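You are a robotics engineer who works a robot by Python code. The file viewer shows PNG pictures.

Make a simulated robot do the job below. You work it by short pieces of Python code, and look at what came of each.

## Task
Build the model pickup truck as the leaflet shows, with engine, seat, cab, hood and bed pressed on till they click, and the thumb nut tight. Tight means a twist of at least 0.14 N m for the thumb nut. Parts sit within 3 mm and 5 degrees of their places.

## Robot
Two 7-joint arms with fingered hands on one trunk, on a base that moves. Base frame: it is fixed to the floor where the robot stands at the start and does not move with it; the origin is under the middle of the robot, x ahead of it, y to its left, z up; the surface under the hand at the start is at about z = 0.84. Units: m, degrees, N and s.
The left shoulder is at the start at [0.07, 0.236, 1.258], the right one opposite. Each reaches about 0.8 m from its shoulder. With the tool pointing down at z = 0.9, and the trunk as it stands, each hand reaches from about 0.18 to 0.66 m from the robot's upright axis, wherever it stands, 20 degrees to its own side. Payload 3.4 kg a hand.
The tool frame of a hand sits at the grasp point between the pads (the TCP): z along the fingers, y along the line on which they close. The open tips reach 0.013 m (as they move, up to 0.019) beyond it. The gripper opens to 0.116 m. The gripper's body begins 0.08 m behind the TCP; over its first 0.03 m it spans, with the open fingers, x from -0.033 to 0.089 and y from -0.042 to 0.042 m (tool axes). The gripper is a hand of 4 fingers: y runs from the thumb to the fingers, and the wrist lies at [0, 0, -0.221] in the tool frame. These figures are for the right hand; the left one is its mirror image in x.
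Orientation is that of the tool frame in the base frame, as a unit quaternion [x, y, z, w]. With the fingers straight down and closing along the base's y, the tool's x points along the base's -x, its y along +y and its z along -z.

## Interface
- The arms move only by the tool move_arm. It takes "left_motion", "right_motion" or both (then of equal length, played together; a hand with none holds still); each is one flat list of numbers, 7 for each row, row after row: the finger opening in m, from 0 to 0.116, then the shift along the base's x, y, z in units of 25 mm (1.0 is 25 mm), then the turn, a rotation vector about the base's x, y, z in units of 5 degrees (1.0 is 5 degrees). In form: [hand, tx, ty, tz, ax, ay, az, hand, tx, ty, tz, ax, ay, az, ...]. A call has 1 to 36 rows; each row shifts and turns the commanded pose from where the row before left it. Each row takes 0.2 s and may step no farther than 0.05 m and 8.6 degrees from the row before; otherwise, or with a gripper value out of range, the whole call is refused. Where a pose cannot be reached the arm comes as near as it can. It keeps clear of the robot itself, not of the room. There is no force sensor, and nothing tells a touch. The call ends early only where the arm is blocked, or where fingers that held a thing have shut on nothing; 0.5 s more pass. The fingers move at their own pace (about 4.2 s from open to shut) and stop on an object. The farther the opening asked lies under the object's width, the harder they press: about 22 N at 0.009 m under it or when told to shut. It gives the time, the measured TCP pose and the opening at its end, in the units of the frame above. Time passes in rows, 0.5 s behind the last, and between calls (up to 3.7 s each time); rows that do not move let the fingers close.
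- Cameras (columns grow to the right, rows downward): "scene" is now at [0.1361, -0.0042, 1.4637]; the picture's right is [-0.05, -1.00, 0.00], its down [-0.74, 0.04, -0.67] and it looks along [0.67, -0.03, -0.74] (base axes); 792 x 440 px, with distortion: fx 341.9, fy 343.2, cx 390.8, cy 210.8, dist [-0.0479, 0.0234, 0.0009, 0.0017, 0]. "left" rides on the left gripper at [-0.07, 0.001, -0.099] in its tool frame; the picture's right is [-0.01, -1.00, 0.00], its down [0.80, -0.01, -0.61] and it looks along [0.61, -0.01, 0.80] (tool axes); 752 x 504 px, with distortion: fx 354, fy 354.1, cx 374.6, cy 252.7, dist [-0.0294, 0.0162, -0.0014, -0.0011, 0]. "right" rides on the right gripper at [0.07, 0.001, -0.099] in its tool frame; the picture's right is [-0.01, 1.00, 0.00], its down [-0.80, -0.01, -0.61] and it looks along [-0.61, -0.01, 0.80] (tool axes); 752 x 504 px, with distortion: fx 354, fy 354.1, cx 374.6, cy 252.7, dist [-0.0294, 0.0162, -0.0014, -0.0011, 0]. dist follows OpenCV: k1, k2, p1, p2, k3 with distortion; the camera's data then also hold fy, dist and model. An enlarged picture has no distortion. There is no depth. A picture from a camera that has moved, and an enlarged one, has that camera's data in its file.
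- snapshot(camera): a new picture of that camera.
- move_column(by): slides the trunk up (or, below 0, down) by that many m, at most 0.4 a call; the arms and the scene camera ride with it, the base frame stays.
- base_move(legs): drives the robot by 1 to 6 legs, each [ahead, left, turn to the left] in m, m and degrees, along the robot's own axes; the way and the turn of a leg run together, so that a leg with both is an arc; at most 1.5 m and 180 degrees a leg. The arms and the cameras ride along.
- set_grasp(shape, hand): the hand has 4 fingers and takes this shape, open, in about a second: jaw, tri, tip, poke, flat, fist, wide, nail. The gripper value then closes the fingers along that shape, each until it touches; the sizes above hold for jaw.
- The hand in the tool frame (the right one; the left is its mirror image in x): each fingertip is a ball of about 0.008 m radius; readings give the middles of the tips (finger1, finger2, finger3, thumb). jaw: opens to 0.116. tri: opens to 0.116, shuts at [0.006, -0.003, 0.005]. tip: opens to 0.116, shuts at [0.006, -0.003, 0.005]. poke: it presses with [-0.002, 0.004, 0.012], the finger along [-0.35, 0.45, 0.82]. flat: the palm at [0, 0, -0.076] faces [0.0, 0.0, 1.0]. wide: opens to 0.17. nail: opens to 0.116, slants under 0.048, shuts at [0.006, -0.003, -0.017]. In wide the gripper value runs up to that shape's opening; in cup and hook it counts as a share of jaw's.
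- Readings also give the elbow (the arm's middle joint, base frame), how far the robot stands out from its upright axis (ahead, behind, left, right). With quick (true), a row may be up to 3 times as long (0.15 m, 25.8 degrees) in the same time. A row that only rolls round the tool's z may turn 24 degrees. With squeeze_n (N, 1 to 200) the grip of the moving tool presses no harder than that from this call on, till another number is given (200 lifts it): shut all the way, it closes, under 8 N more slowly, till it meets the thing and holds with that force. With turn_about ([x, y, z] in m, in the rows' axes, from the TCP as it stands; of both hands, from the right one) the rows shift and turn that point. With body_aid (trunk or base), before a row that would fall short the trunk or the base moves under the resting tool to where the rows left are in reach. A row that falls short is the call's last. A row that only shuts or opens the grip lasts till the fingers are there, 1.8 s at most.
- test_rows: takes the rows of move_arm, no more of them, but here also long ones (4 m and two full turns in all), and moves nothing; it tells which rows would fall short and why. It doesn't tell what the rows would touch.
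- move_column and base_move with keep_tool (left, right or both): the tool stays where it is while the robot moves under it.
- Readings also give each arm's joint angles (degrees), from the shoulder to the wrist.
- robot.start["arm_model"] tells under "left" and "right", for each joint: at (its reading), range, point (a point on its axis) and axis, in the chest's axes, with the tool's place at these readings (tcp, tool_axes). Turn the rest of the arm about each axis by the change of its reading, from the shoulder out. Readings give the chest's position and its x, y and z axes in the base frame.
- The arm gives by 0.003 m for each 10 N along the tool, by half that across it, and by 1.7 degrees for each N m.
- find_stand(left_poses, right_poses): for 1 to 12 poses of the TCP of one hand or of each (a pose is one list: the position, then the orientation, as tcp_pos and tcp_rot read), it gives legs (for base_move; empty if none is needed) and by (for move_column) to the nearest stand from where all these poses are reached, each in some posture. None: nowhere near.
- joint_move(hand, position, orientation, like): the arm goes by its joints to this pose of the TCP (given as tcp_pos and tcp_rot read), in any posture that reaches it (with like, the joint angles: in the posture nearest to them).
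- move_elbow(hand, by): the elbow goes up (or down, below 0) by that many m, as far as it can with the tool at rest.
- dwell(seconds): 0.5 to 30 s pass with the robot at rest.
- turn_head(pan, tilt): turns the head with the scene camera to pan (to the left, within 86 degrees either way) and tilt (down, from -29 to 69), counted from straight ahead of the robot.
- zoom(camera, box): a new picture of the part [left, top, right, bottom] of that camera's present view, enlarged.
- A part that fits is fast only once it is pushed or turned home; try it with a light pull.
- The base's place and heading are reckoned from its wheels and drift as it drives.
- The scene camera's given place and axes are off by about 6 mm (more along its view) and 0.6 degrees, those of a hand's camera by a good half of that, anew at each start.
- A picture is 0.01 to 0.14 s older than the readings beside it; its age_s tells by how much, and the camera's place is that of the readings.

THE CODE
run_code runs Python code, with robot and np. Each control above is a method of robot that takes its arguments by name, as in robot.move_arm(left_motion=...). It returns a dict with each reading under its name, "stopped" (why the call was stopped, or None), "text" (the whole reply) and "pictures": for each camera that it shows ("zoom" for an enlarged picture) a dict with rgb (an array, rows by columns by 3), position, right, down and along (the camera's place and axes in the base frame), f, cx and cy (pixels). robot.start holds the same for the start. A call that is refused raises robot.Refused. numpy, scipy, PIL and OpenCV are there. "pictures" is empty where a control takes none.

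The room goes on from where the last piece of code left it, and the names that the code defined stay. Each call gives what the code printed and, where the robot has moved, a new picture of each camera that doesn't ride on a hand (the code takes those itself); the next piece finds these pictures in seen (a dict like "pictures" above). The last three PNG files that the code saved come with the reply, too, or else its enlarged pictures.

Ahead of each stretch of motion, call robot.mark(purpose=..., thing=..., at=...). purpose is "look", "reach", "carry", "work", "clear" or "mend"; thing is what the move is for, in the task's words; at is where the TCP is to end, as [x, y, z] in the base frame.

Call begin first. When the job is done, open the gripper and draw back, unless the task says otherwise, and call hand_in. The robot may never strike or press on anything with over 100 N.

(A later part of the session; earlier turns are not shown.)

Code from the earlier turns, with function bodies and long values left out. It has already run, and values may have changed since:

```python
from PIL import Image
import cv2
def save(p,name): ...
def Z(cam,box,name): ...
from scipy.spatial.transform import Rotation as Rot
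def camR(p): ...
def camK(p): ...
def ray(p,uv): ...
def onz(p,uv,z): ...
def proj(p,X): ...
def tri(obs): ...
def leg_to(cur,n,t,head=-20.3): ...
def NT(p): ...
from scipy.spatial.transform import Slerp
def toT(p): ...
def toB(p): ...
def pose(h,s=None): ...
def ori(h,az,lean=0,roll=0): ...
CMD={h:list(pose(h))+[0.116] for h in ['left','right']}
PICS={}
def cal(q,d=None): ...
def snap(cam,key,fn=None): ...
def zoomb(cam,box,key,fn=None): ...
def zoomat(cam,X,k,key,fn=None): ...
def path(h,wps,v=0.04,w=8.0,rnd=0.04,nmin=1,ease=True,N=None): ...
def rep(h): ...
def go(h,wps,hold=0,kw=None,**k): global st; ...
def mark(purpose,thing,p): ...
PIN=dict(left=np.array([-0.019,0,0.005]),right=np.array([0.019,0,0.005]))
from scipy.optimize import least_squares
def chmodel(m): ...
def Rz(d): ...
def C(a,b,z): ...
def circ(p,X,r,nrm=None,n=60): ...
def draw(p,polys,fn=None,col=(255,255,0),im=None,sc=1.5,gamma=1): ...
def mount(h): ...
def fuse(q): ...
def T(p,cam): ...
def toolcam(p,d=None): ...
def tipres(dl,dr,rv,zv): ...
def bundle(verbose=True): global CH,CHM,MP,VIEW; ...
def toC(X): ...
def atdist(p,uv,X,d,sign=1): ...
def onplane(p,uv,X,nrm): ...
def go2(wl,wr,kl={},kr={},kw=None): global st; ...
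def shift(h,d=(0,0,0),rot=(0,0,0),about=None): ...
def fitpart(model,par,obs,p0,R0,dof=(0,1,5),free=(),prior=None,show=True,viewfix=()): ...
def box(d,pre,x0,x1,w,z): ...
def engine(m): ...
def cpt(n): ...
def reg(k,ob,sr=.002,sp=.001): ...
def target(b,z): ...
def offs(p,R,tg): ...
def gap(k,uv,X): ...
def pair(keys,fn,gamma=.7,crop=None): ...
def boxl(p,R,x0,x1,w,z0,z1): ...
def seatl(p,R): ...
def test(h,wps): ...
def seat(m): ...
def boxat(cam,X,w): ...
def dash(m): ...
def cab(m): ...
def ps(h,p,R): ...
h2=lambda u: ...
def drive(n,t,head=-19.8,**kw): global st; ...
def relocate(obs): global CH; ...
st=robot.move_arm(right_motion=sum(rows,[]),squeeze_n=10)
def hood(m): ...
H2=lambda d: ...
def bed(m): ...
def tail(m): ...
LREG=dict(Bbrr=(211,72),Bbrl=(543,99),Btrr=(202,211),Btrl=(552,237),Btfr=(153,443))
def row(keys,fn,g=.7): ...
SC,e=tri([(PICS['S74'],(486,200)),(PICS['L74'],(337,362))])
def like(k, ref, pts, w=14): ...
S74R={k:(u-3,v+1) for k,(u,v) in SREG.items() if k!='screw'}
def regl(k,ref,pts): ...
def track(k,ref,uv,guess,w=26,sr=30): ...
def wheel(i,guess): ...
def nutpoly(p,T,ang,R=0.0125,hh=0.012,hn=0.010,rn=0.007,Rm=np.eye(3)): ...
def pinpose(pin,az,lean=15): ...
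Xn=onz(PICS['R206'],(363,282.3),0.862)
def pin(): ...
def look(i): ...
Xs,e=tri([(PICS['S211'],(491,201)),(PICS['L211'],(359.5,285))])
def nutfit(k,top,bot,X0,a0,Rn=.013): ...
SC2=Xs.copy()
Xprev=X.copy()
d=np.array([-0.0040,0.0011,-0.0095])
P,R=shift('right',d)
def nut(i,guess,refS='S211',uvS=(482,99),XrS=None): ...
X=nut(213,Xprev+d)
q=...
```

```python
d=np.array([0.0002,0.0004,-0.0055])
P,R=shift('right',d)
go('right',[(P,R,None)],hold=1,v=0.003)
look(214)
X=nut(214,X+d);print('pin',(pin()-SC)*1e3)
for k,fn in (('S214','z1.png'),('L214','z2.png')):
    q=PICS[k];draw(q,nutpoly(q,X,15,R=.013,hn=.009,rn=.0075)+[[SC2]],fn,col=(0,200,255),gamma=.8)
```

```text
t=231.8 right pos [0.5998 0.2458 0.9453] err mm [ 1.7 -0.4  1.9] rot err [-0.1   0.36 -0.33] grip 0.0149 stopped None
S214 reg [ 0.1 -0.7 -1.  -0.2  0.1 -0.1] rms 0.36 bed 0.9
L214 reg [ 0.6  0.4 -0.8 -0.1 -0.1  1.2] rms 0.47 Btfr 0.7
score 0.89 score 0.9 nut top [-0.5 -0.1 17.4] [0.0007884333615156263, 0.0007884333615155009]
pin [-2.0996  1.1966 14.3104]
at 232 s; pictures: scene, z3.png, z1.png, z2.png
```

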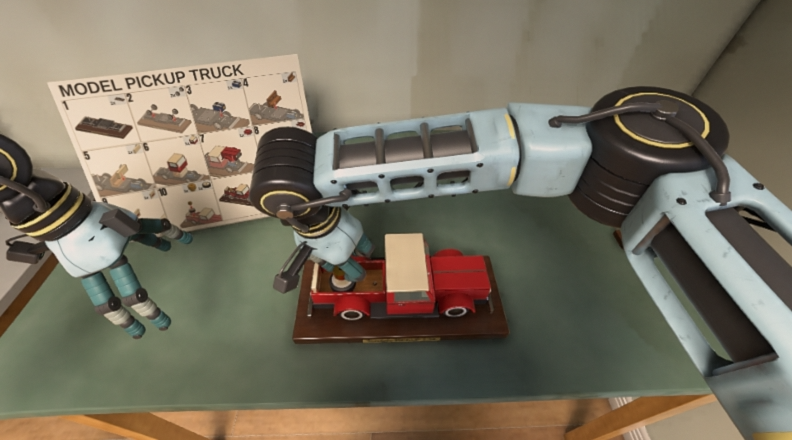

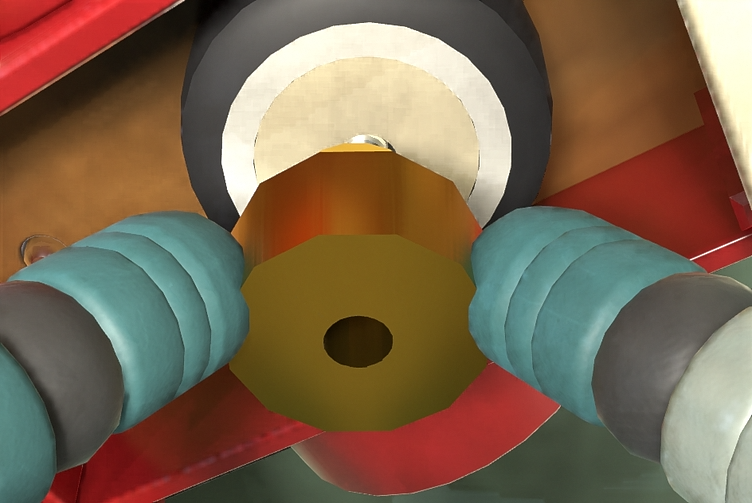

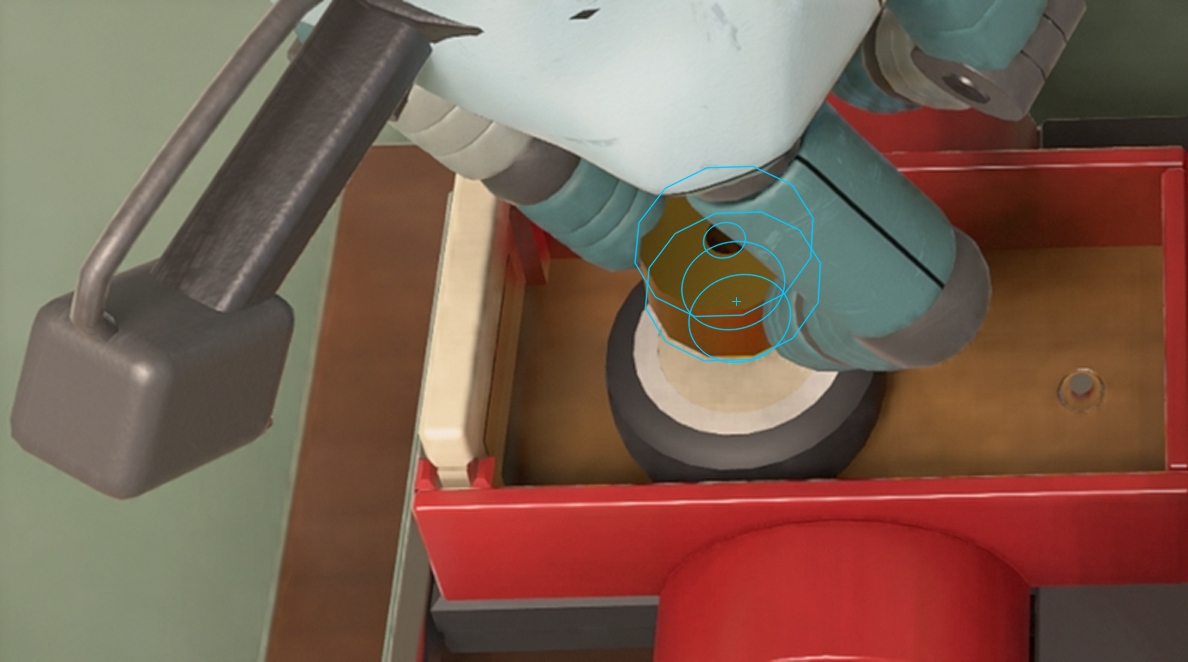

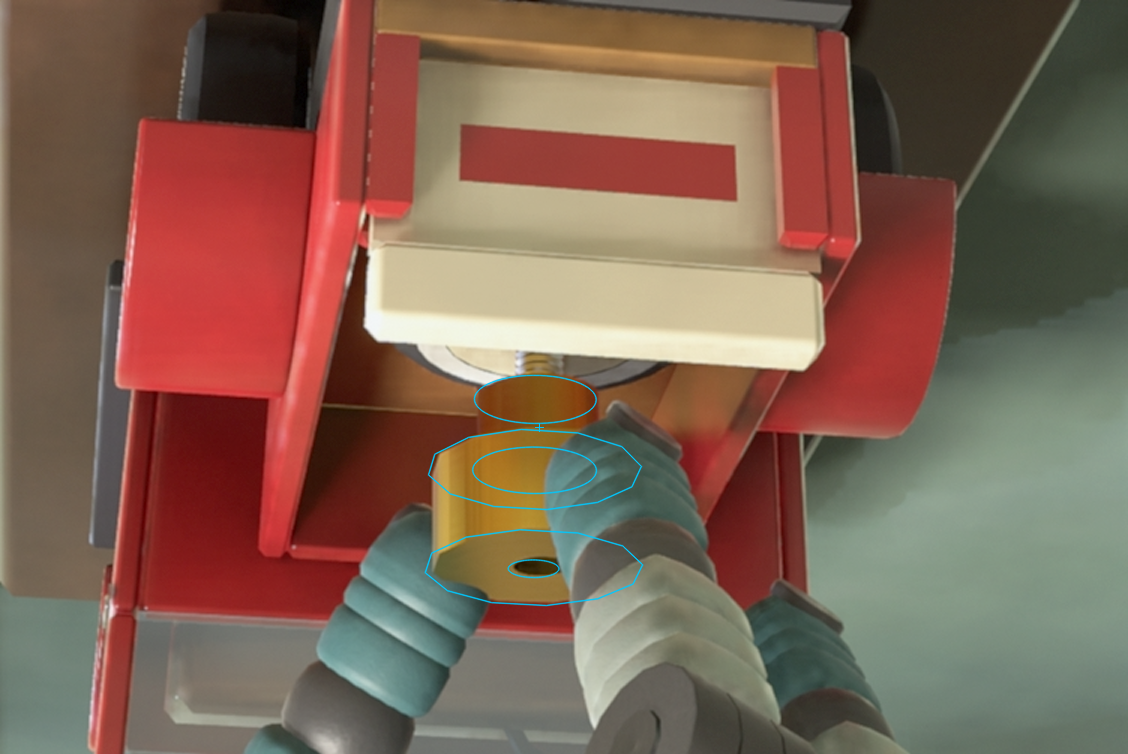

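```python
d=np.array([0,0,-0.002])
P,R=shift('right',d)
go('right',[(P,R,None)],hold=1,v=0.003)
look(215)
X=nut(215,X+d);print('pin',(pin()-SC)*1e3)
for k,fn in (('L215','z2.png'),):
    q=PICS[k];draw(q,nutpoly(q,X,15,R=.013,hn=.009,rn=.0075)+[[SC2]],fn,col=(0,200,255),gamma=.8)
```

```text
t=232.4 right pos [0.5973 0.2457 0.942 ] err mm [-0.8 -0.5  0.6] rot err [-0.1   0.36 -0.33] grip 0.0149 stopped None
S215 reg [ 0.1 -0.7 -1.  -0.2  0.1 -0.1] rms 0.39 bed 0.9
L215 reg [ 0.6  0.4 -0.8 -0.1 -0.1  1.3] rms 0.49 Btfr 0.8
score 0.89 score 0.89 nut top [-0.6  0.2 15.9] [0.0007829293600134546, 0.0007829293600136484]
pin [-4.5934  1.0205 11.0104]
at 232 s; pictures: scene, z1.png, z3.png, z2.png
```

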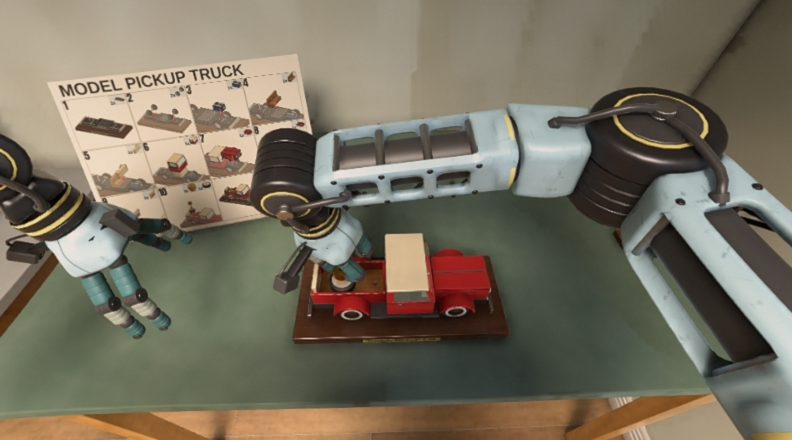

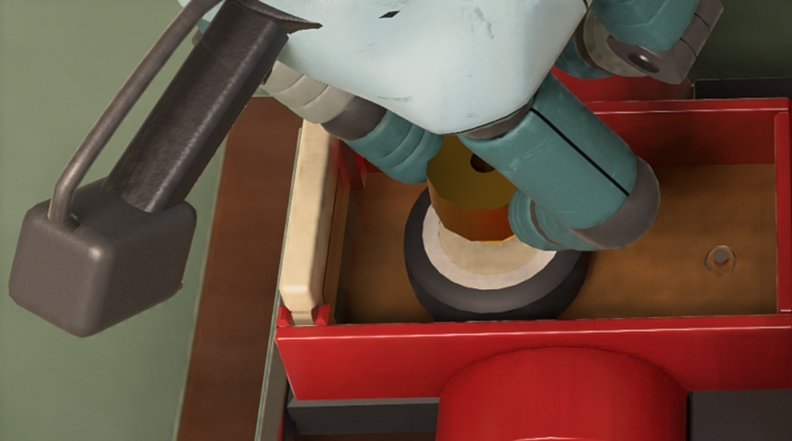

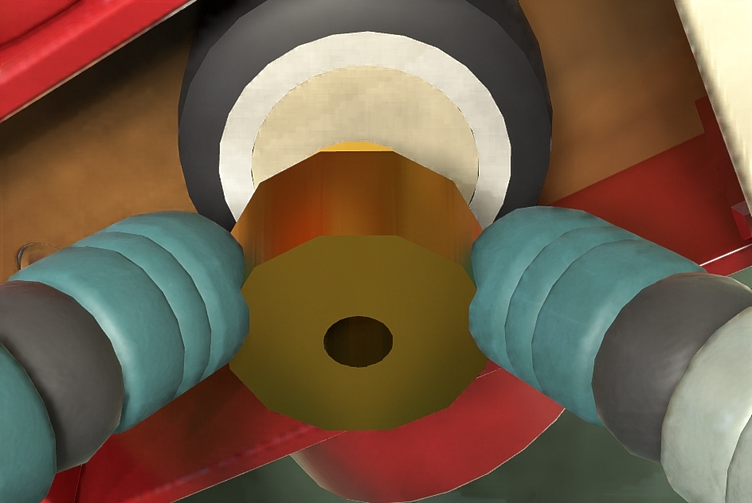

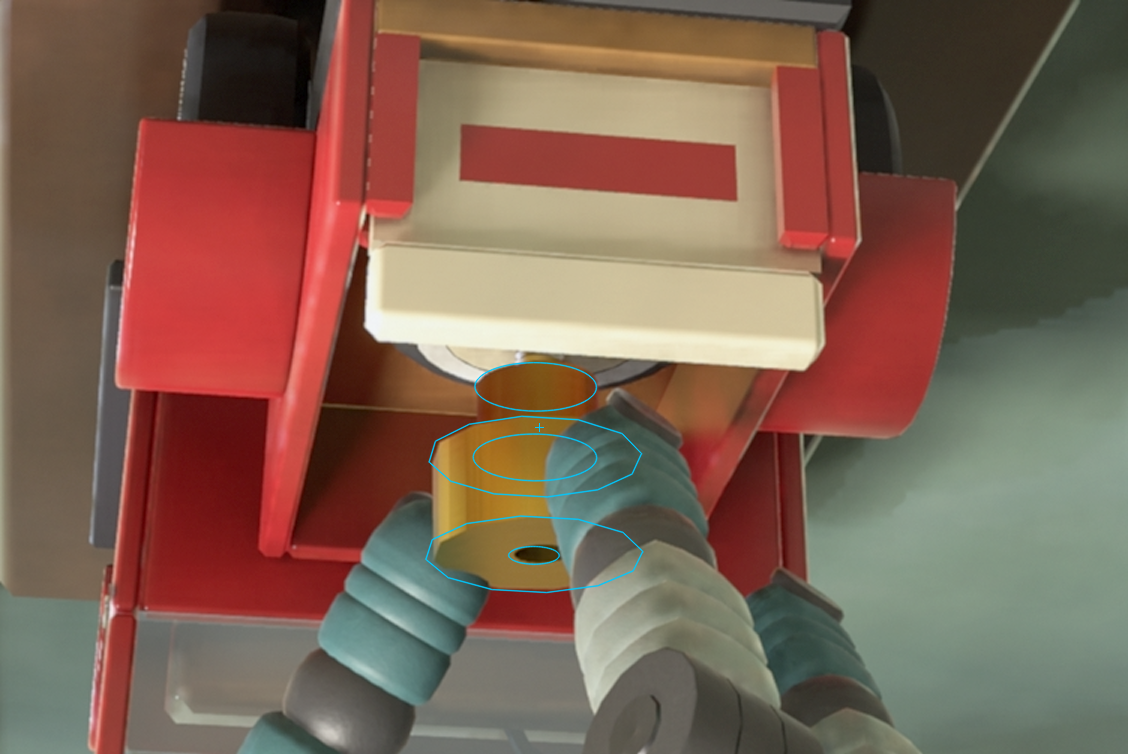

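```python
AX=np.array([0.5856,0.2529,0.93])
def arc(state,deg,dz=0,dxy=(0,0),g=None,w=8.5,zprof=None):
    P0,R0,g0=state;g=g0 if g is None else g
    n=int(np.ceil(abs(deg)/w+0.9));wt=np.ones(n);wt[0]=.6;wt[-1]=.5;u=np.cumsum(wt)/wt.sum()
    rows=[];pp=P0;up=0
    for x in u:
        Q=Rz(deg*x);p=Q@(P0-AX)+AX+np.array([*dxy,dz])*x+(np.array([0,0,zprof(x)]) if zprof else 0)
        rows.append([g,*(toB(p-pp)/.025),0,0,deg*(x-up)/5]);pp=p;up=x
    return rows,[pp,Rz(deg)@R0,g]
def play(rows,end,**kw):
    global st
    for i in range(0,len(rows),36):
        st=robot.move_arm(right_motion=[float(x) for r in rows[i:i+36] for x in r],**kw)
        if st['stopped'] or 'short' in st['text']: print(st['text']);break
    CMD['right']=end;rep('right')
print(Rz(90).round(2))
rows,end=arc(CMD['right'],-150,dz=-0.0015)
mark('work','thumb nut',end[0])
play(rows,end)
print([l for l in st['text'].split('\n') if 'right_fing' in l or 'right_joint' in l])
look(216)
```

```text
[[ 0. -1.  0.]
 [ 1.  0.  0.]
 [ 0.  0.  1.]]
t=236.5 right pos [0.5727 0.2514 0.9408] err mm [ 1.2 -1.1  0.9] rot err [-0.16  0.15 -0.12] grip 0.0153 stopped None
['right_fingertips: [[0.0182, 0.0166, 0.004], [-0.0187, 0.0063, 0.0039], [-0.0183, -0.0052, 0.0034], [0.019, -0.0176, 0.0045]]', 'right_joint angles: [90.0, 3.5, -92.6, 77.6, -75.1, 91.6, -15.6]']
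at 237 s; pictures: scene, z1.png, z2.png, z3.png
```

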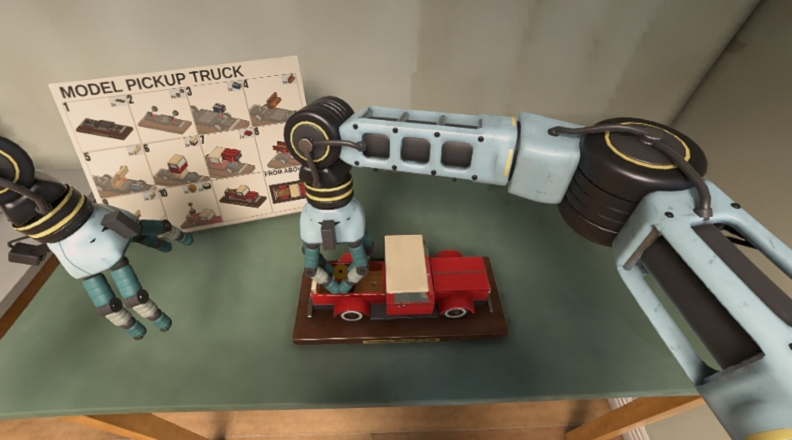

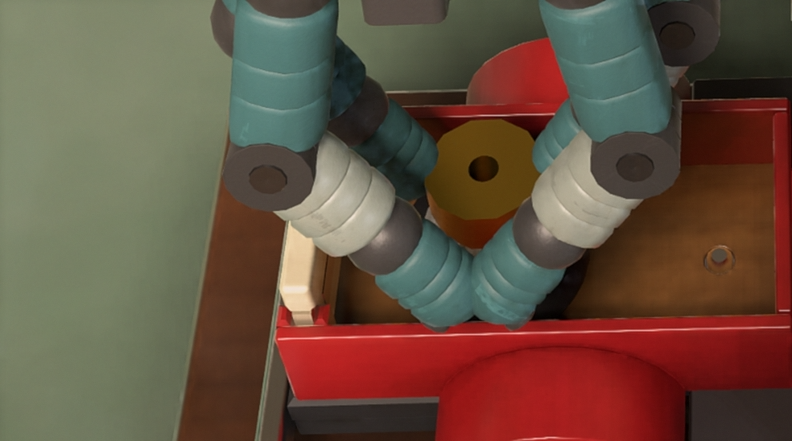

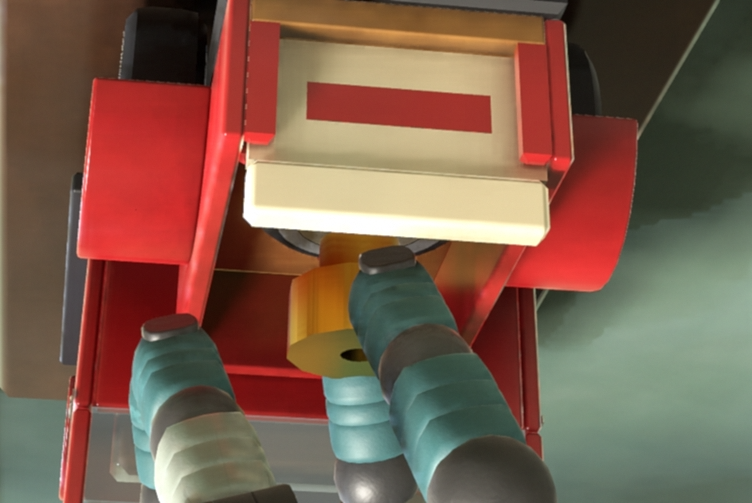

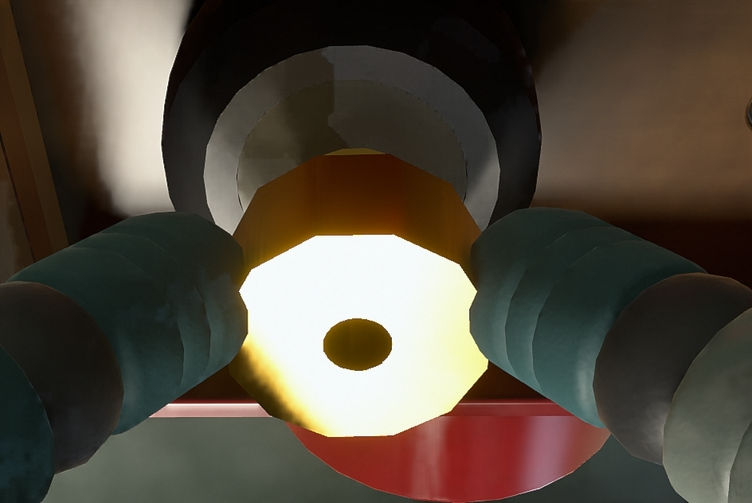

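```python
def hole(i,uS,uL):
    regl(f'S{i}','S74',S74R);regl(f'L{i}','L74',LREG)
    X,e=tri([(PICS[f'S{i}'],uS),(PICS[f'L{i}'],uL)]);print(i,'nut top',((X-SC2)*1e3).round(1),round(e[0]*1e3,2),'gap to spare',round((X[2]-.021-.9092)*1e3,1));return X
def crops(keys,cs,fn,w=70,k=4,gamma=.7):
    ims=[cv2.resize(cv2.getRectSubPix(PICS[a]['rgb'],(2*w+1,2*w+1),tuple(map(float,c))),None,fx=k,fy=k,interpolation=cv2.INTER_CUBIC) for a,c in zip(keys,cs)]
    for im in ims: cv2.drawMarker(im,(im.shape[1]//2,)*2,(0,255,255),cv2.MARKER_CROSS,11,1)
    Image.fromarray((255*(np.hstack(ims)/255.)**gamma).astype(np.uint8)).save(fn)
hole(215,(483.5,162.5),(358,368.5));X=hole(216,(483,168.5),(358,354.5))
crops(['S215','S216'],[(483.5,162.5),(483,168.5)],'z1.png');crops(['L215','L216'],[(358,368.5),(358,354.5)],'z2.png')
```

```text
S215 reg [ 0.1 -0.7 -1.  -0.2  0.1 -0.1] rms 0.39 bed 0.9
L215 reg [ 0.6  0.4 -0.8 -0.1 -0.1  1.3] rms 0.49 Btfr 0.8
215 nut top [-0.1 -0.1 15.5] 0.0 gap to spare 6.5
S216 reg [ 0.2 -0.6 -1.  -0.2  0.  -0.1] rms 0.37 bed 0.9
L216 reg [ 0.5 -0.1 -0.5  0.2 -0.2  1. ] rms 0.64 Btrr 1.2
216 nut top [-0.1  0.1 13.4] 0.1 gap to spare 4.3
at 237 s; pictures: z1.png, z2.png
```

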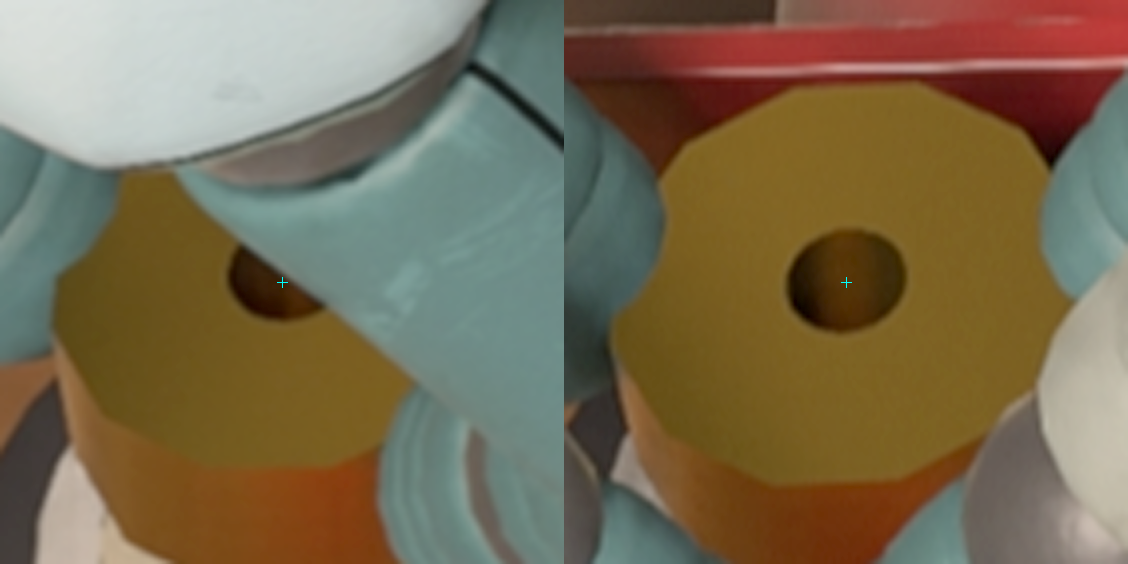

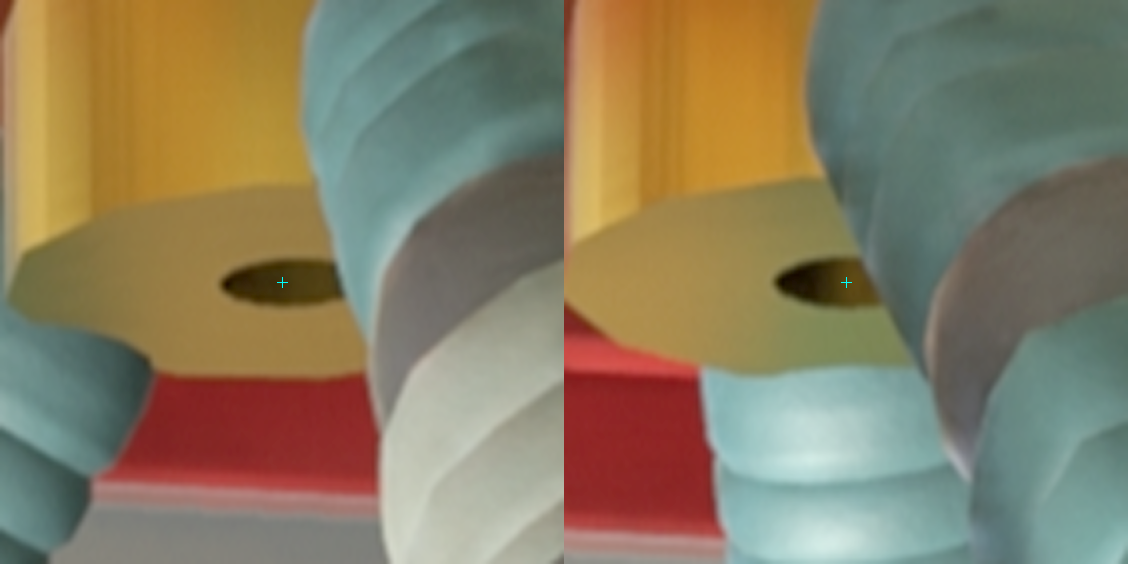

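```python
rows,end=arc(CMD['right'],-165,dz=-0.0013)
print(robot.test_rows(right_motion=[float(x) for r in rows for x in r])['text'])
mark('work','thumb nut',end[0])
play(rows,end)
print([l for l in st['text'].split('\n') if 'right_fing' in l or 'right_joint' in l])
look(217)
```

```text
every row is in reach
right fingertips at the last pose, as now bent (base frame): [[0.636, 0.051, 0.93], [0.672, 0.036, 0.94], [0.671, 0.024, 0.94], [0.633, 0.016, 0.93]]
t=241.3 right pos [0.5995 0.2576 0.9408] err mm [0.3 0.6 2.2] rot err [ 0.02  0.16 -0.47] grip 0.0142 stopped None
['right_fingertips: [[0.0183, 0.0159, 0.0047], [-0.0187, 0.0063, 0.0039], [-0.0183, -0.0052, 0.0034], [0.0187, -0.019, 0.0037]]', 'right_joint angles: [102.9, 8.1, -103.5, 100.4, -94.3, 73.0, 169.2]']
at 241 s; pictures: scene, z1.png, z2.png, z3.png
```

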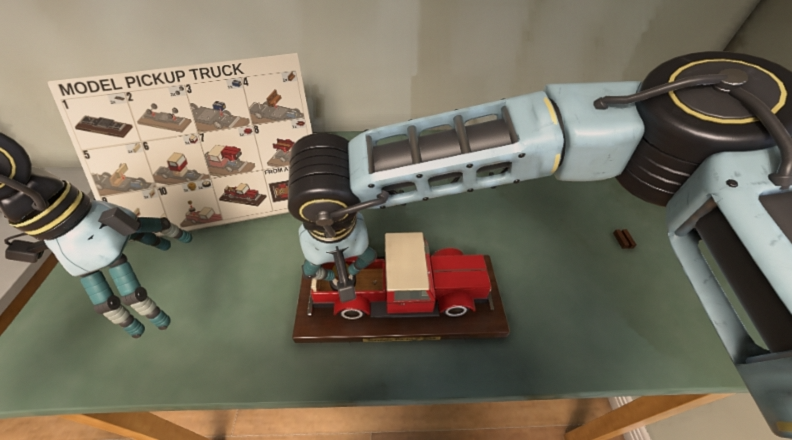

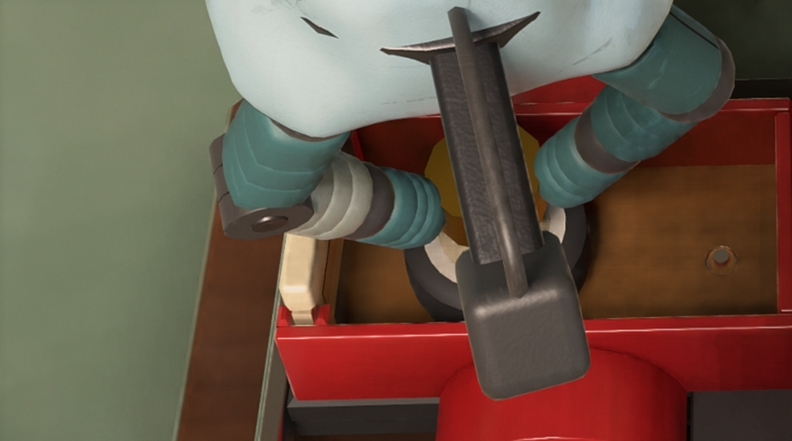

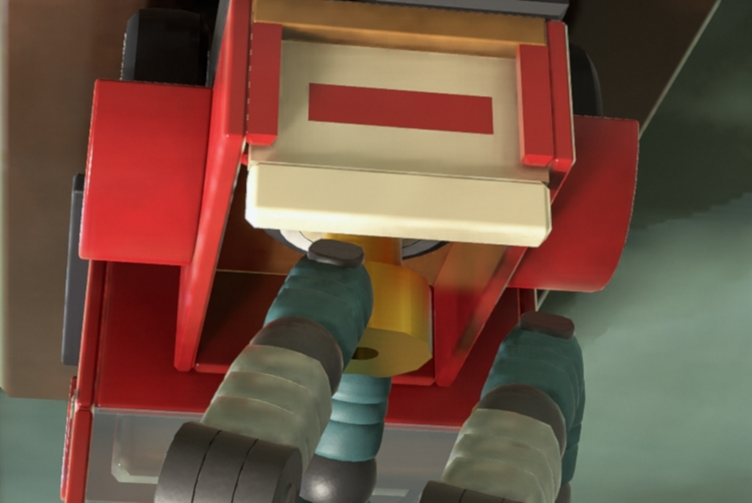

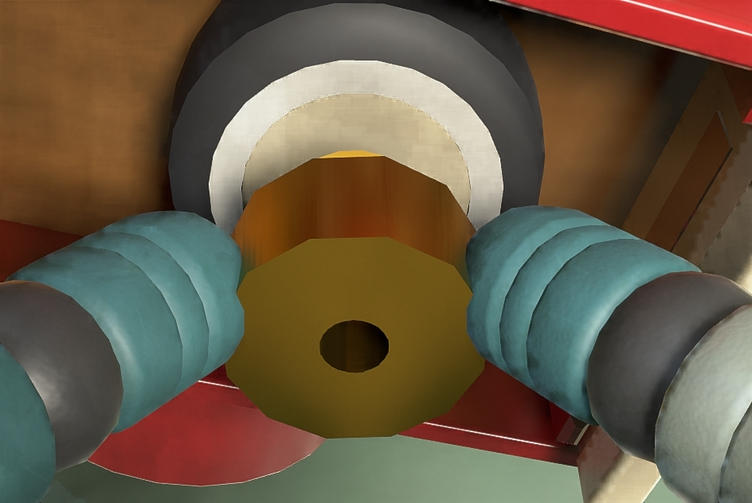

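```python
def hz(i,v):
    regl(f'L{i}','L74',LREG);q=PICS[f'L{i}'];zs=np.linspace(.92,.945,251)
    vs=proj(q,np.c_[np.full(251,SC2[0]),np.full(251,SC2[1]),zs])[:,1];z=np.interp(v,vs,zs);print(i,'nut top z',round(z,5),'gap',round((z-.021-.9092)*1e3,2));return z
hz(216,354.7);hz(217,353.2)
crops(['L216','L217'],[(358,354.7),(360,353.2)],'z2.png')
zoomb('scene',[585,216,665,260],'S218','z1.png')
Xb=onz(PICS['S218'],(396,220),0.85);print(Xb)
print([k for k in PICS][:40])
Image.fromarray(robot.start['pictures']['scene']['rgb']).resize((1584,880)).save('z3.png')
```

```text
L216 reg [ 0.5 -0.1 -0.5  0.2 -0.2  1. ] rms 0.64 Btrr 1.2
216 nut top z 0.93439 gap 4.19
L217 reg [ 0.6  0.5 -0.8  0.  -0.2  1.3] rms 0.5 Btrr 0.7
217 nut top z 0.93392 gap 3.72
[ 0.6933 -0.2868  0.85  ]
['s_ch1', 's_ax', 's_de', 'l_ch1', 'l_ch2', 'l_de', 'R1', 'r_ch1', 'r_bed1', 'r_hood1', 's_ch2', 'r_ch2', 'L2', 'L3', 'l_ch3', 'l_ax3', 'leaf34', 'leaf78', 'tip_left0', 'tip_left1', 'tip_right0', 'tip_right1', 'l_ax', 'L4', 'tmp', 'L5', 'S5', 'R5', 'L6', 'S6', 'L7', 'S7', 's_de2', 'leaf56', 'leaf910', 'r_bed2', 'r_hood2', 'L8', 'S8', 'R8']
at 241 s; pictures: z2.png, z1.png, z3.png
```

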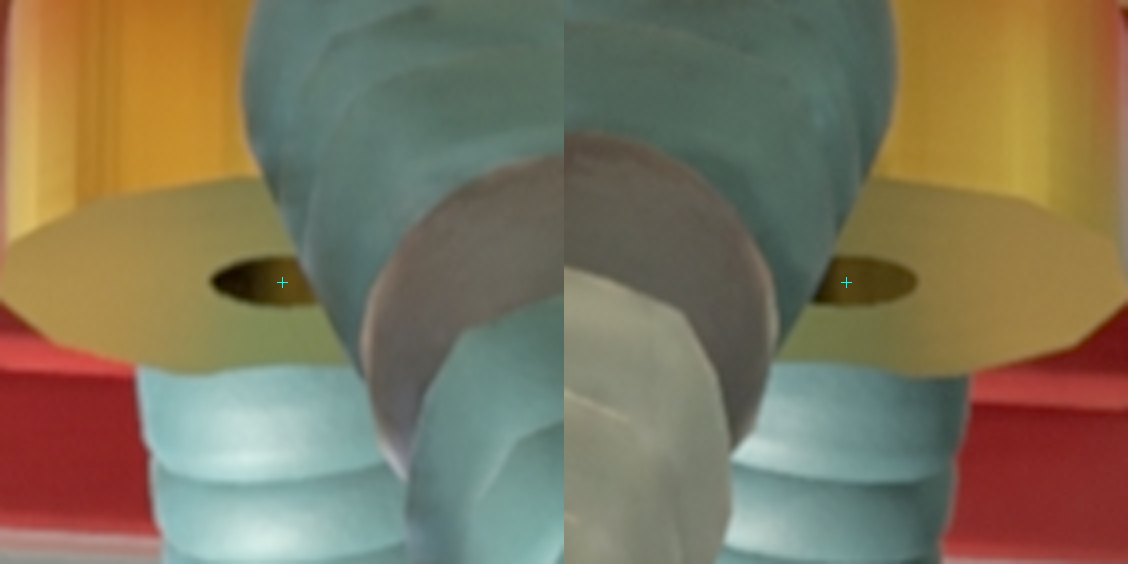

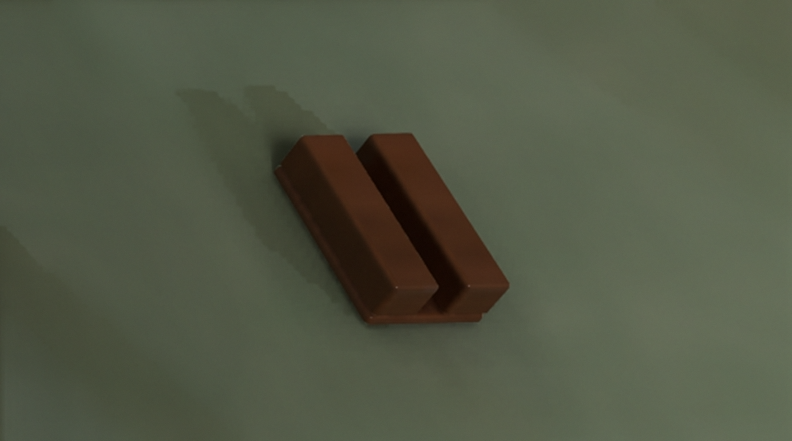

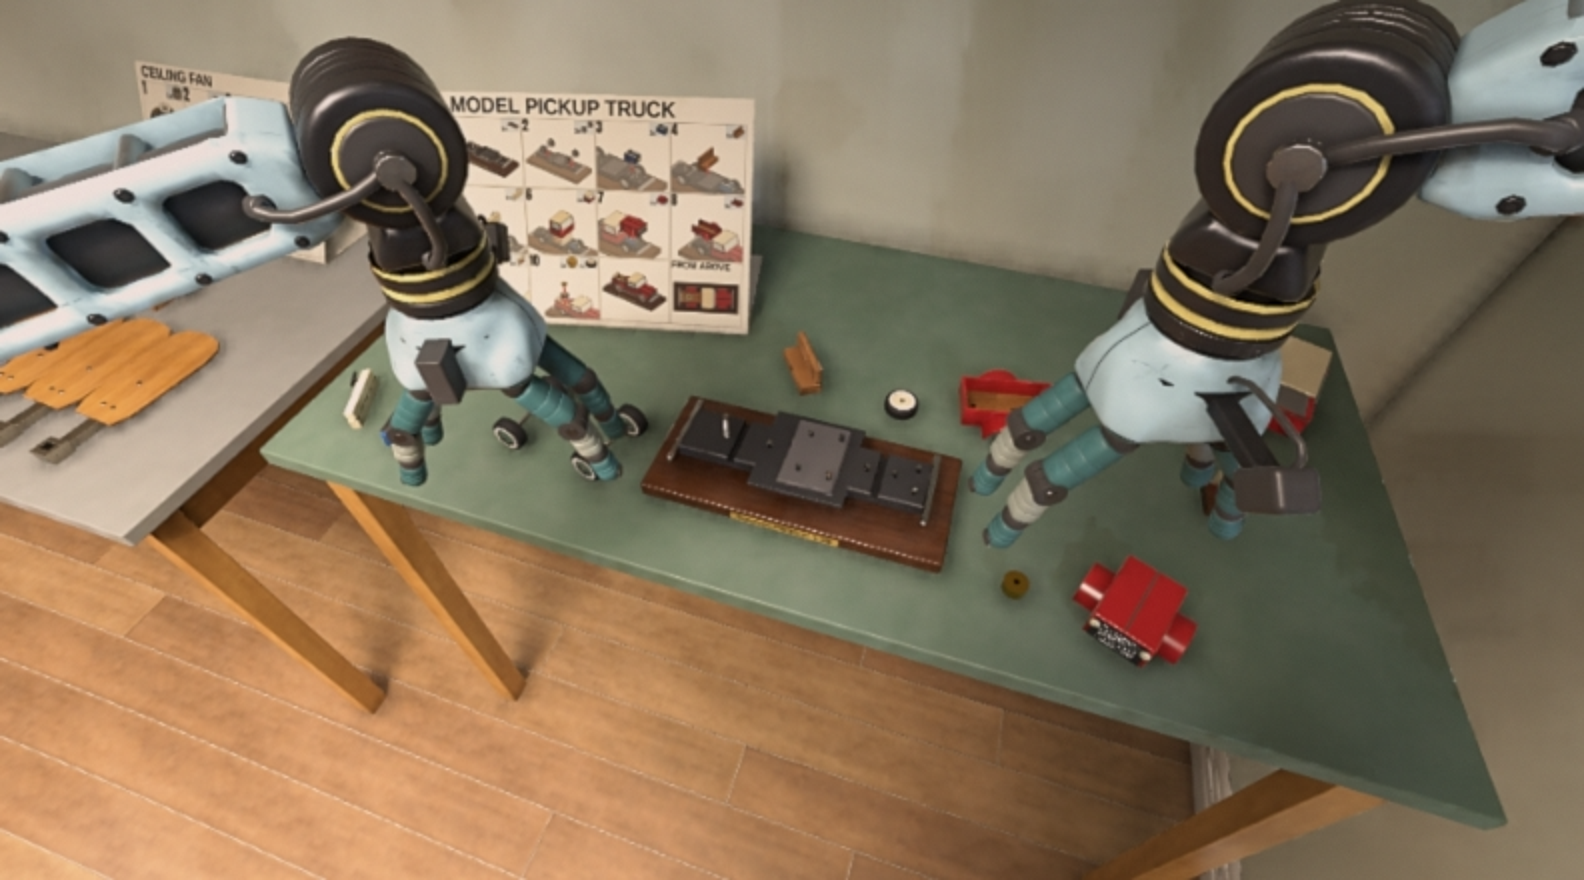

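```python
def minrot(a,b):
    v=np.cross(a,b);s=np.linalg.norm(v)
    return Rot.from_rotvec(v/max(s,1e-12)*np.arctan2(s,a@b)).as_matrix()
def torows(state,seq):
    pp,Rp,g=state;rows=[]
    for p,R,g in seq:
        rows.append([g,*(toB(p-pp)/.025),*(toB(Rot.from_matrix(R@Rp.T).as_rotvec(degrees=True))/5)]);pp,Rp=p,R
    return rows,[pp,Rp,g]
def back(state,Pt,Rt,lean,g=0.034,lift=0.021):
    P0,R0,_=state;zm=ori('right',180,lean)[:,2];up=np.array([0,0,1.])
    Rb=minrot(R0[:,2],zm)@R0;Rc=minrot(Rt[:,2],zm)@Rt
    a=(Rot.from_matrix(Rc@Rb.T).as_rotvec(degrees=True)@-zm)%360
    s1=Slerp([0,1],Rot.from_matrix([R0,Rb]));s2=Slerp([0,1],Rot.from_matrix([Rc,Rt]))
    seq=[(P0,R0,g-.001),(P0+up*lift*.45,s1(.3).as_matrix(),g-.001),(P0+up*lift,Rb,g-.001)]
    wt=np.r_[.5,np.ones(13),.5];u=np.cumsum(wt)/wt.sum()
    for x in u: seq.append((P0+(Pt-P0)*x+up*lift,Rot.from_rotvec(-zm*a*x,degrees=True).as_matrix()@Rb,g-.001))
    for x,y in ((.1,.6),(.45,1),(.8,1),(1,1)): seq.append((Pt+up*lift*(1-x),s2(y).as_matrix(),g-.001))
    print('roll',a)
    return torows(state,seq)
def grip_pose(az,ztop,lean=19,off=0.0008):
    c=np.array([np.cos(np.radians(az)),np.sin(np.radians(az)),0])
    return pinpose(np.array([AX[0],AX[1],ztop-0.0047])+c*off,az,lean)
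p,R,_=CMD['right'];print('cmd pin',p+R@PIN['right']-AX)
ZT=0.9339
Pt,Rt=grip_pose(165,ZT)
rows,end=back(CMD['right'],Pt,Rt,17)
r2,e2=arc(end,-330,dz=-.00092,w=30)
print(robot.test_rows(right_motion=[float(x) for r in rows+r2 for x in r])['text'])
print(np.round(rows,3))
```

```text
cmd pin [-0.003  -0.0003 -0.0012]
roll 331.2968986715692
every row is in reach
right fingertips at the last pose, as now bent (base frame): [[0.638, 0.049, 0.928], [0.673, 0.035, 0.942], [0.672, 0.023, 0.942], [0.635, 0.014, 0.929]]
[[ 0.033  0.     0.     0.     0.     0.     0.   ]
 [ 0.033  0.     0.     0.378 -0.259 -0.063 -0.067]
 [ 0.033  0.     0.     0.462 -0.603 -0.148 -0.157]
 [ 0.033 -0.002 -0.012  0.002 -0.649  0.24   2.263]
 [ 0.033 -0.004 -0.023  0.004 -1.298  0.48   4.526]
 [ 0.033 -0.004 -0.023  0.004 -1.298  0.48   4.526]
 [ 0.033 -0.004 -0.023  0.004 -1.298  0.48   4.526]
 [ 0.033 -0.004 -0.023  0.004 -1.298  0.48   4.526]
 [ 0.033 -0.004 -0.023  0.004 -1.298  0.48   4.526]
 [ 0.033 -0.004 -0.023  0.004 -1.298  0.48   4.526]
 [ 0.033 -0.004 -0.023  0.004 -1.298  0.48   4.526]
 [ 0.033 -0.004 -0.023  0.004 -1.298  0.48   4.526]
 [ 0.033 -0.004 -0.023  0.004 -1.298  0.48   4.526]
 [ 0.033 -0.004 -0.023  0.004 -1.298  0.48   4.526]
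 [ 0.033 -0.004 -0.023  0.004 -1.298  0.48   4.526]
 [ 0.033 -0.004 -0.023  0.004 -1.298  0.48   4.526]
 [ 0.033 -0.004 -0.023  0.004 -1.298  0.48   4.526]
 [ 0.033 -0.002 -0.012  0.002 -0.649  0.24   2.263]
 [ 0.033  0.     0.    -0.084 -0.578  0.036 -0.17 ]
 [ 0.033  0.     0.    -0.294 -0.386  0.024 -0.113]
 [ 0.033  0.     0.    -0.294  0.     0.     0.   ]
 [ 0.033  0.     0.    -0.168  0.     0.     0.   ]]
at 241 s; pictures: scene
```

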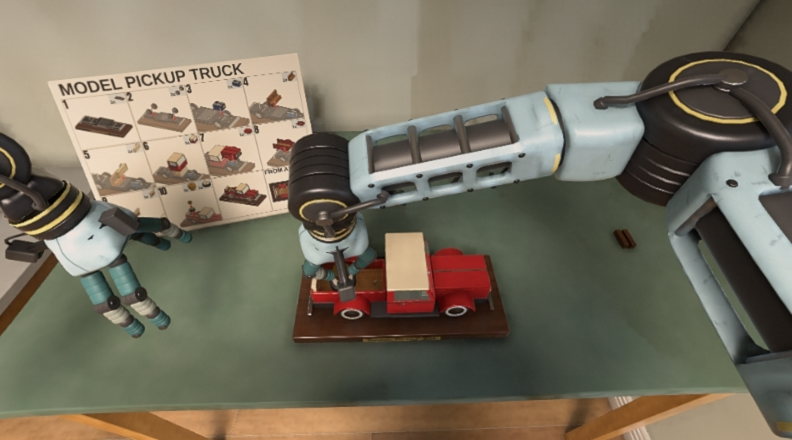

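```python
mark('work','thumb nut',end[0])
try: play(rows,end)
except robot.Refused as e: print('refused',e)
print([l for l in st['text'].split('\n') if 'right_fing' in l or 'right_joint' in l])
look(219)
```

```text
t=246.7 right pos [0.6019 0.2485 0.9408] err mm [ 1.2 -0.3  0.7] rot err [ 0.03  0.15 -0.21] grip 0.0332 stopped None
['right_fingertips: [[0.0195, 0.0256, 0.0036], [-0.0196, 0.024, 0.0042], [-0.0197, -0.0245, 0.0041], [0.02, -0.0242, 0.0053]]', 'right_joint angles: [108.0, 1.3, -108.3, 97.7, -92.2, 76.8, -158.5]']
at 247 s; pictures: scene, z1.png, z2.png, z3.png
```

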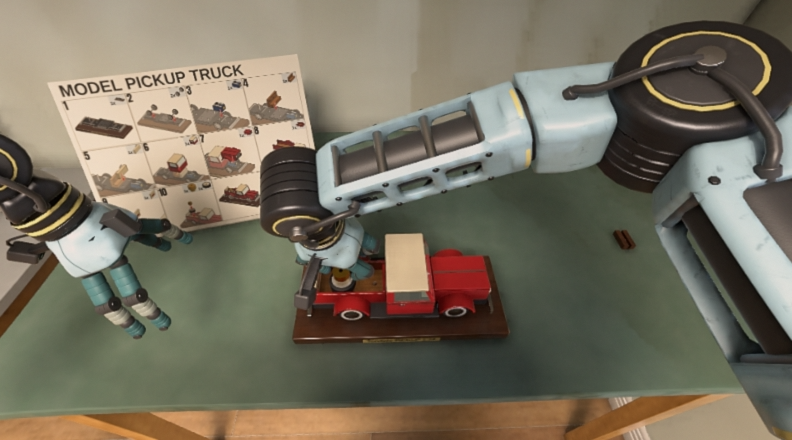

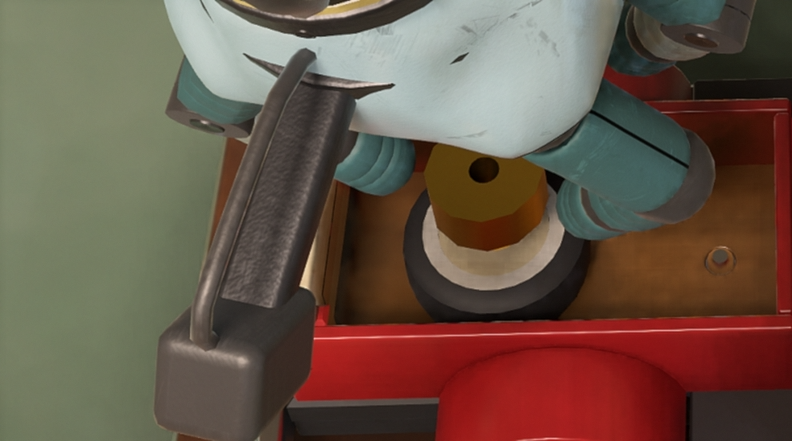

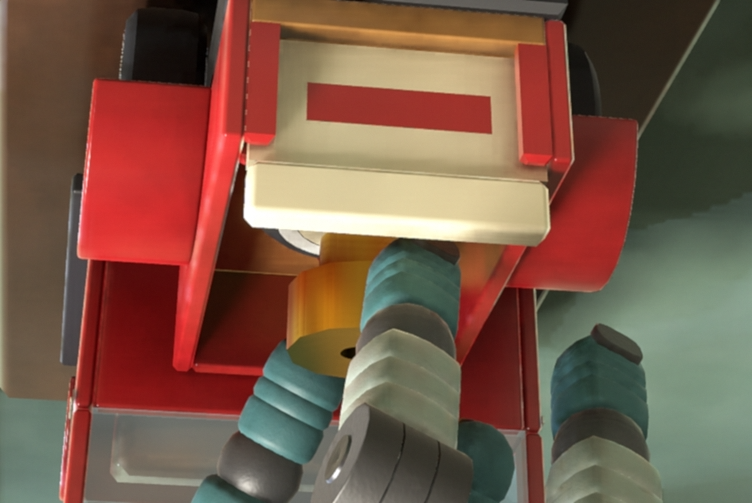

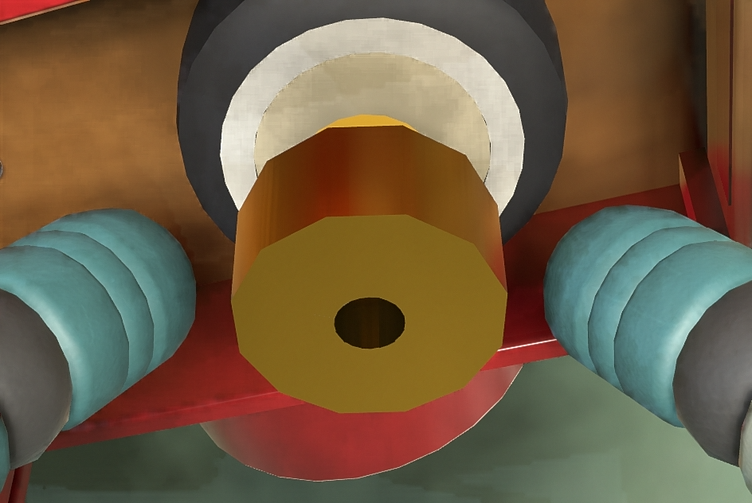

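```python
print(nutfit('R219',[(333,215),(410,214),(474,242),(507,292),(502,347),(465,389),(406,411),(341,412),(280,391),(240,351),(232,298),(268,246)],[(334,127),(404,126),(466,155),(272,157)],[SC2[0],SC2[1],ZT],0))
def stroke(deg=-330,sq=10):
    P,R,g=CMD['right']
    rows,end=arc([P,R,0.0],deg,dz=deg/360*0.001)
    mark('work','thumb nut',end[0])
    play([[0.0,0,0,0,0,0,0]]+rows[:20],CMD['right'],squeeze_n=sq)
    play(rows[20:],end)
    print([l for l in st['text'].split('\n') if 'right_fing' in l or 'right_joint' in l])
r2,e2=arc(CMD['right'],-330,dz=-.00092,w=10)
t=robot.test_rows(right_motion=[float(x) for r in r2 for x in r])['text'];print(t)
if t.startswith('every'):
    stroke();look(220)
```

```text
R219 top [0.5863 0.2531 0.9341] tilt [-0.3 -0.7] ang 0.3 rms 1.49 rel pin [0.6 0.4 4.1] tool [17.2  0.6  1.3]
[ 0.5863  0.2531  0.9341 -0.0045 -0.0124  0.0049]
every row is in reach
right fingertips at the last pose, as now bent (base frame): [[0.639, 0.058, 0.93], [0.675, 0.053, 0.943], [0.67, 0.005, 0.943], [0.634, 0.009, 0.929]]
t=253.4 right pos [0.5727 0.2525 0.9397] err mm [-27.9   3.6  -0.4] rot err [  -0.11   -0.11 -165.37] grip 0.0128 stopped None
t=257.9 right pos [0.6015 0.2565 0.9407] err mm [ 0.9 -0.4  1.5] rot err [-0.04  0.09 -0.17] grip 0.0127 stopped None
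['right_fingertips: [[0.0191, 0.0178, 0.0037], [-0.019, 0.0052, 0.0041], [-0.0195, -0.0047, 0.0042], [0.0197, -0.017, 0.0046]]', 'right_joint angles: [142.2, -14.8, -135.8, 103.6, -52.4, 32.1, 160.5]']
at 258 s; pictures: scene, z1.png, z2.png, z3.png
```

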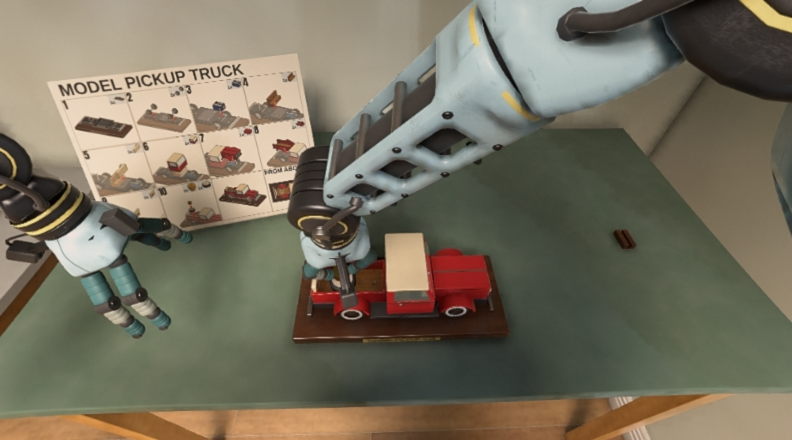

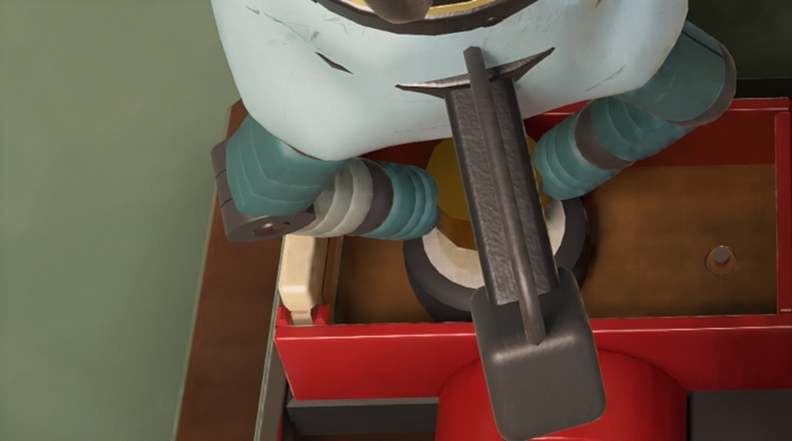

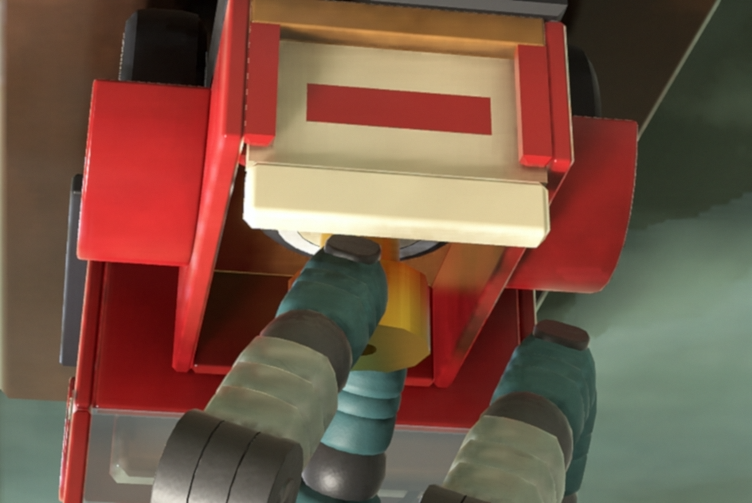

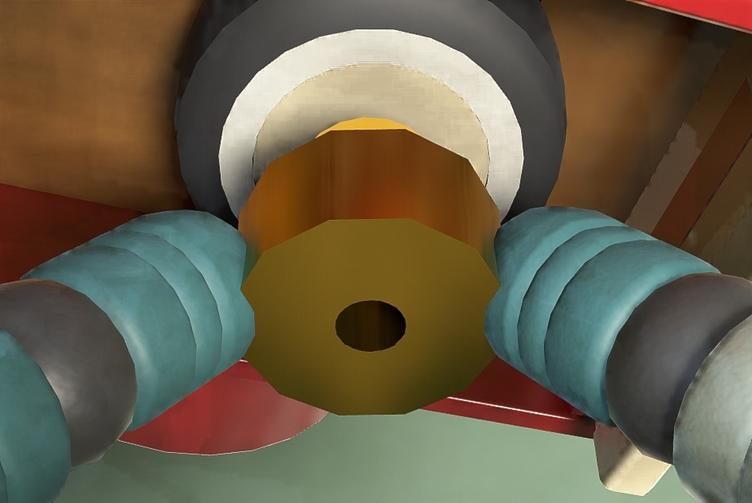

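```python
hz(219,352.5);hz(220,349.3)
crops(['L219','L220'],[(358,352.5),(358,349.3)],'z2.png')
print([l for l in st['text'].split('\n') if 'elbow' in l or 'chest p' in l or 'allow' in l])
ZT=0.9331
Pt,Rt=grip_pose(165,ZT)
rows,end=back(CMD['right'],Pt,Rt,18.4)
r2,e2=arc(end,-330,dz=-.00092,w=30)
print(robot.test_rows(right_motion=[float(x) for r in rows+r2 for x in r])['text'])
```

```text
L219 reg [ 0.8  0.3 -0.8 -0.2  0.   1.3] rms 0.51 Btfr 0.8
219 nut top z 0.93383 gap 3.63
L220 reg [ 0.6  0.9 -1.4 -0.1 -0.2  1.3] rms 0.6 Btfr 1.3
220 nut top z 0.93303 gap 2.83
['left_elbow: [0.5042, 0.556, 1.1705]', 'right_elbow: [0.4081, -0.1083, 1.3585]', "right joints allow a turn about the tool's z of: [0.0, -340.0]", 'chest position: [0.2304, 0.1176, 1.1652]']
roll 331.56666201677785
right hand would fall short: row 33 (row 33: the arm would meet the robot's body; short by 0.006 m and 22.0 degrees; another posture of the arm reaches the last pose; with body_aid the robot looks for a place from which the rows are in reach)
right fingertips at the last pose, as now bent (base frame): [[0.638, 0.051, 0.929], [0.673, 0.035, 0.942], [0.672, 0.025, 0.942], [0.635, 0.017, 0.929]]
at 258 s; pictures: scene, z2.png
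```

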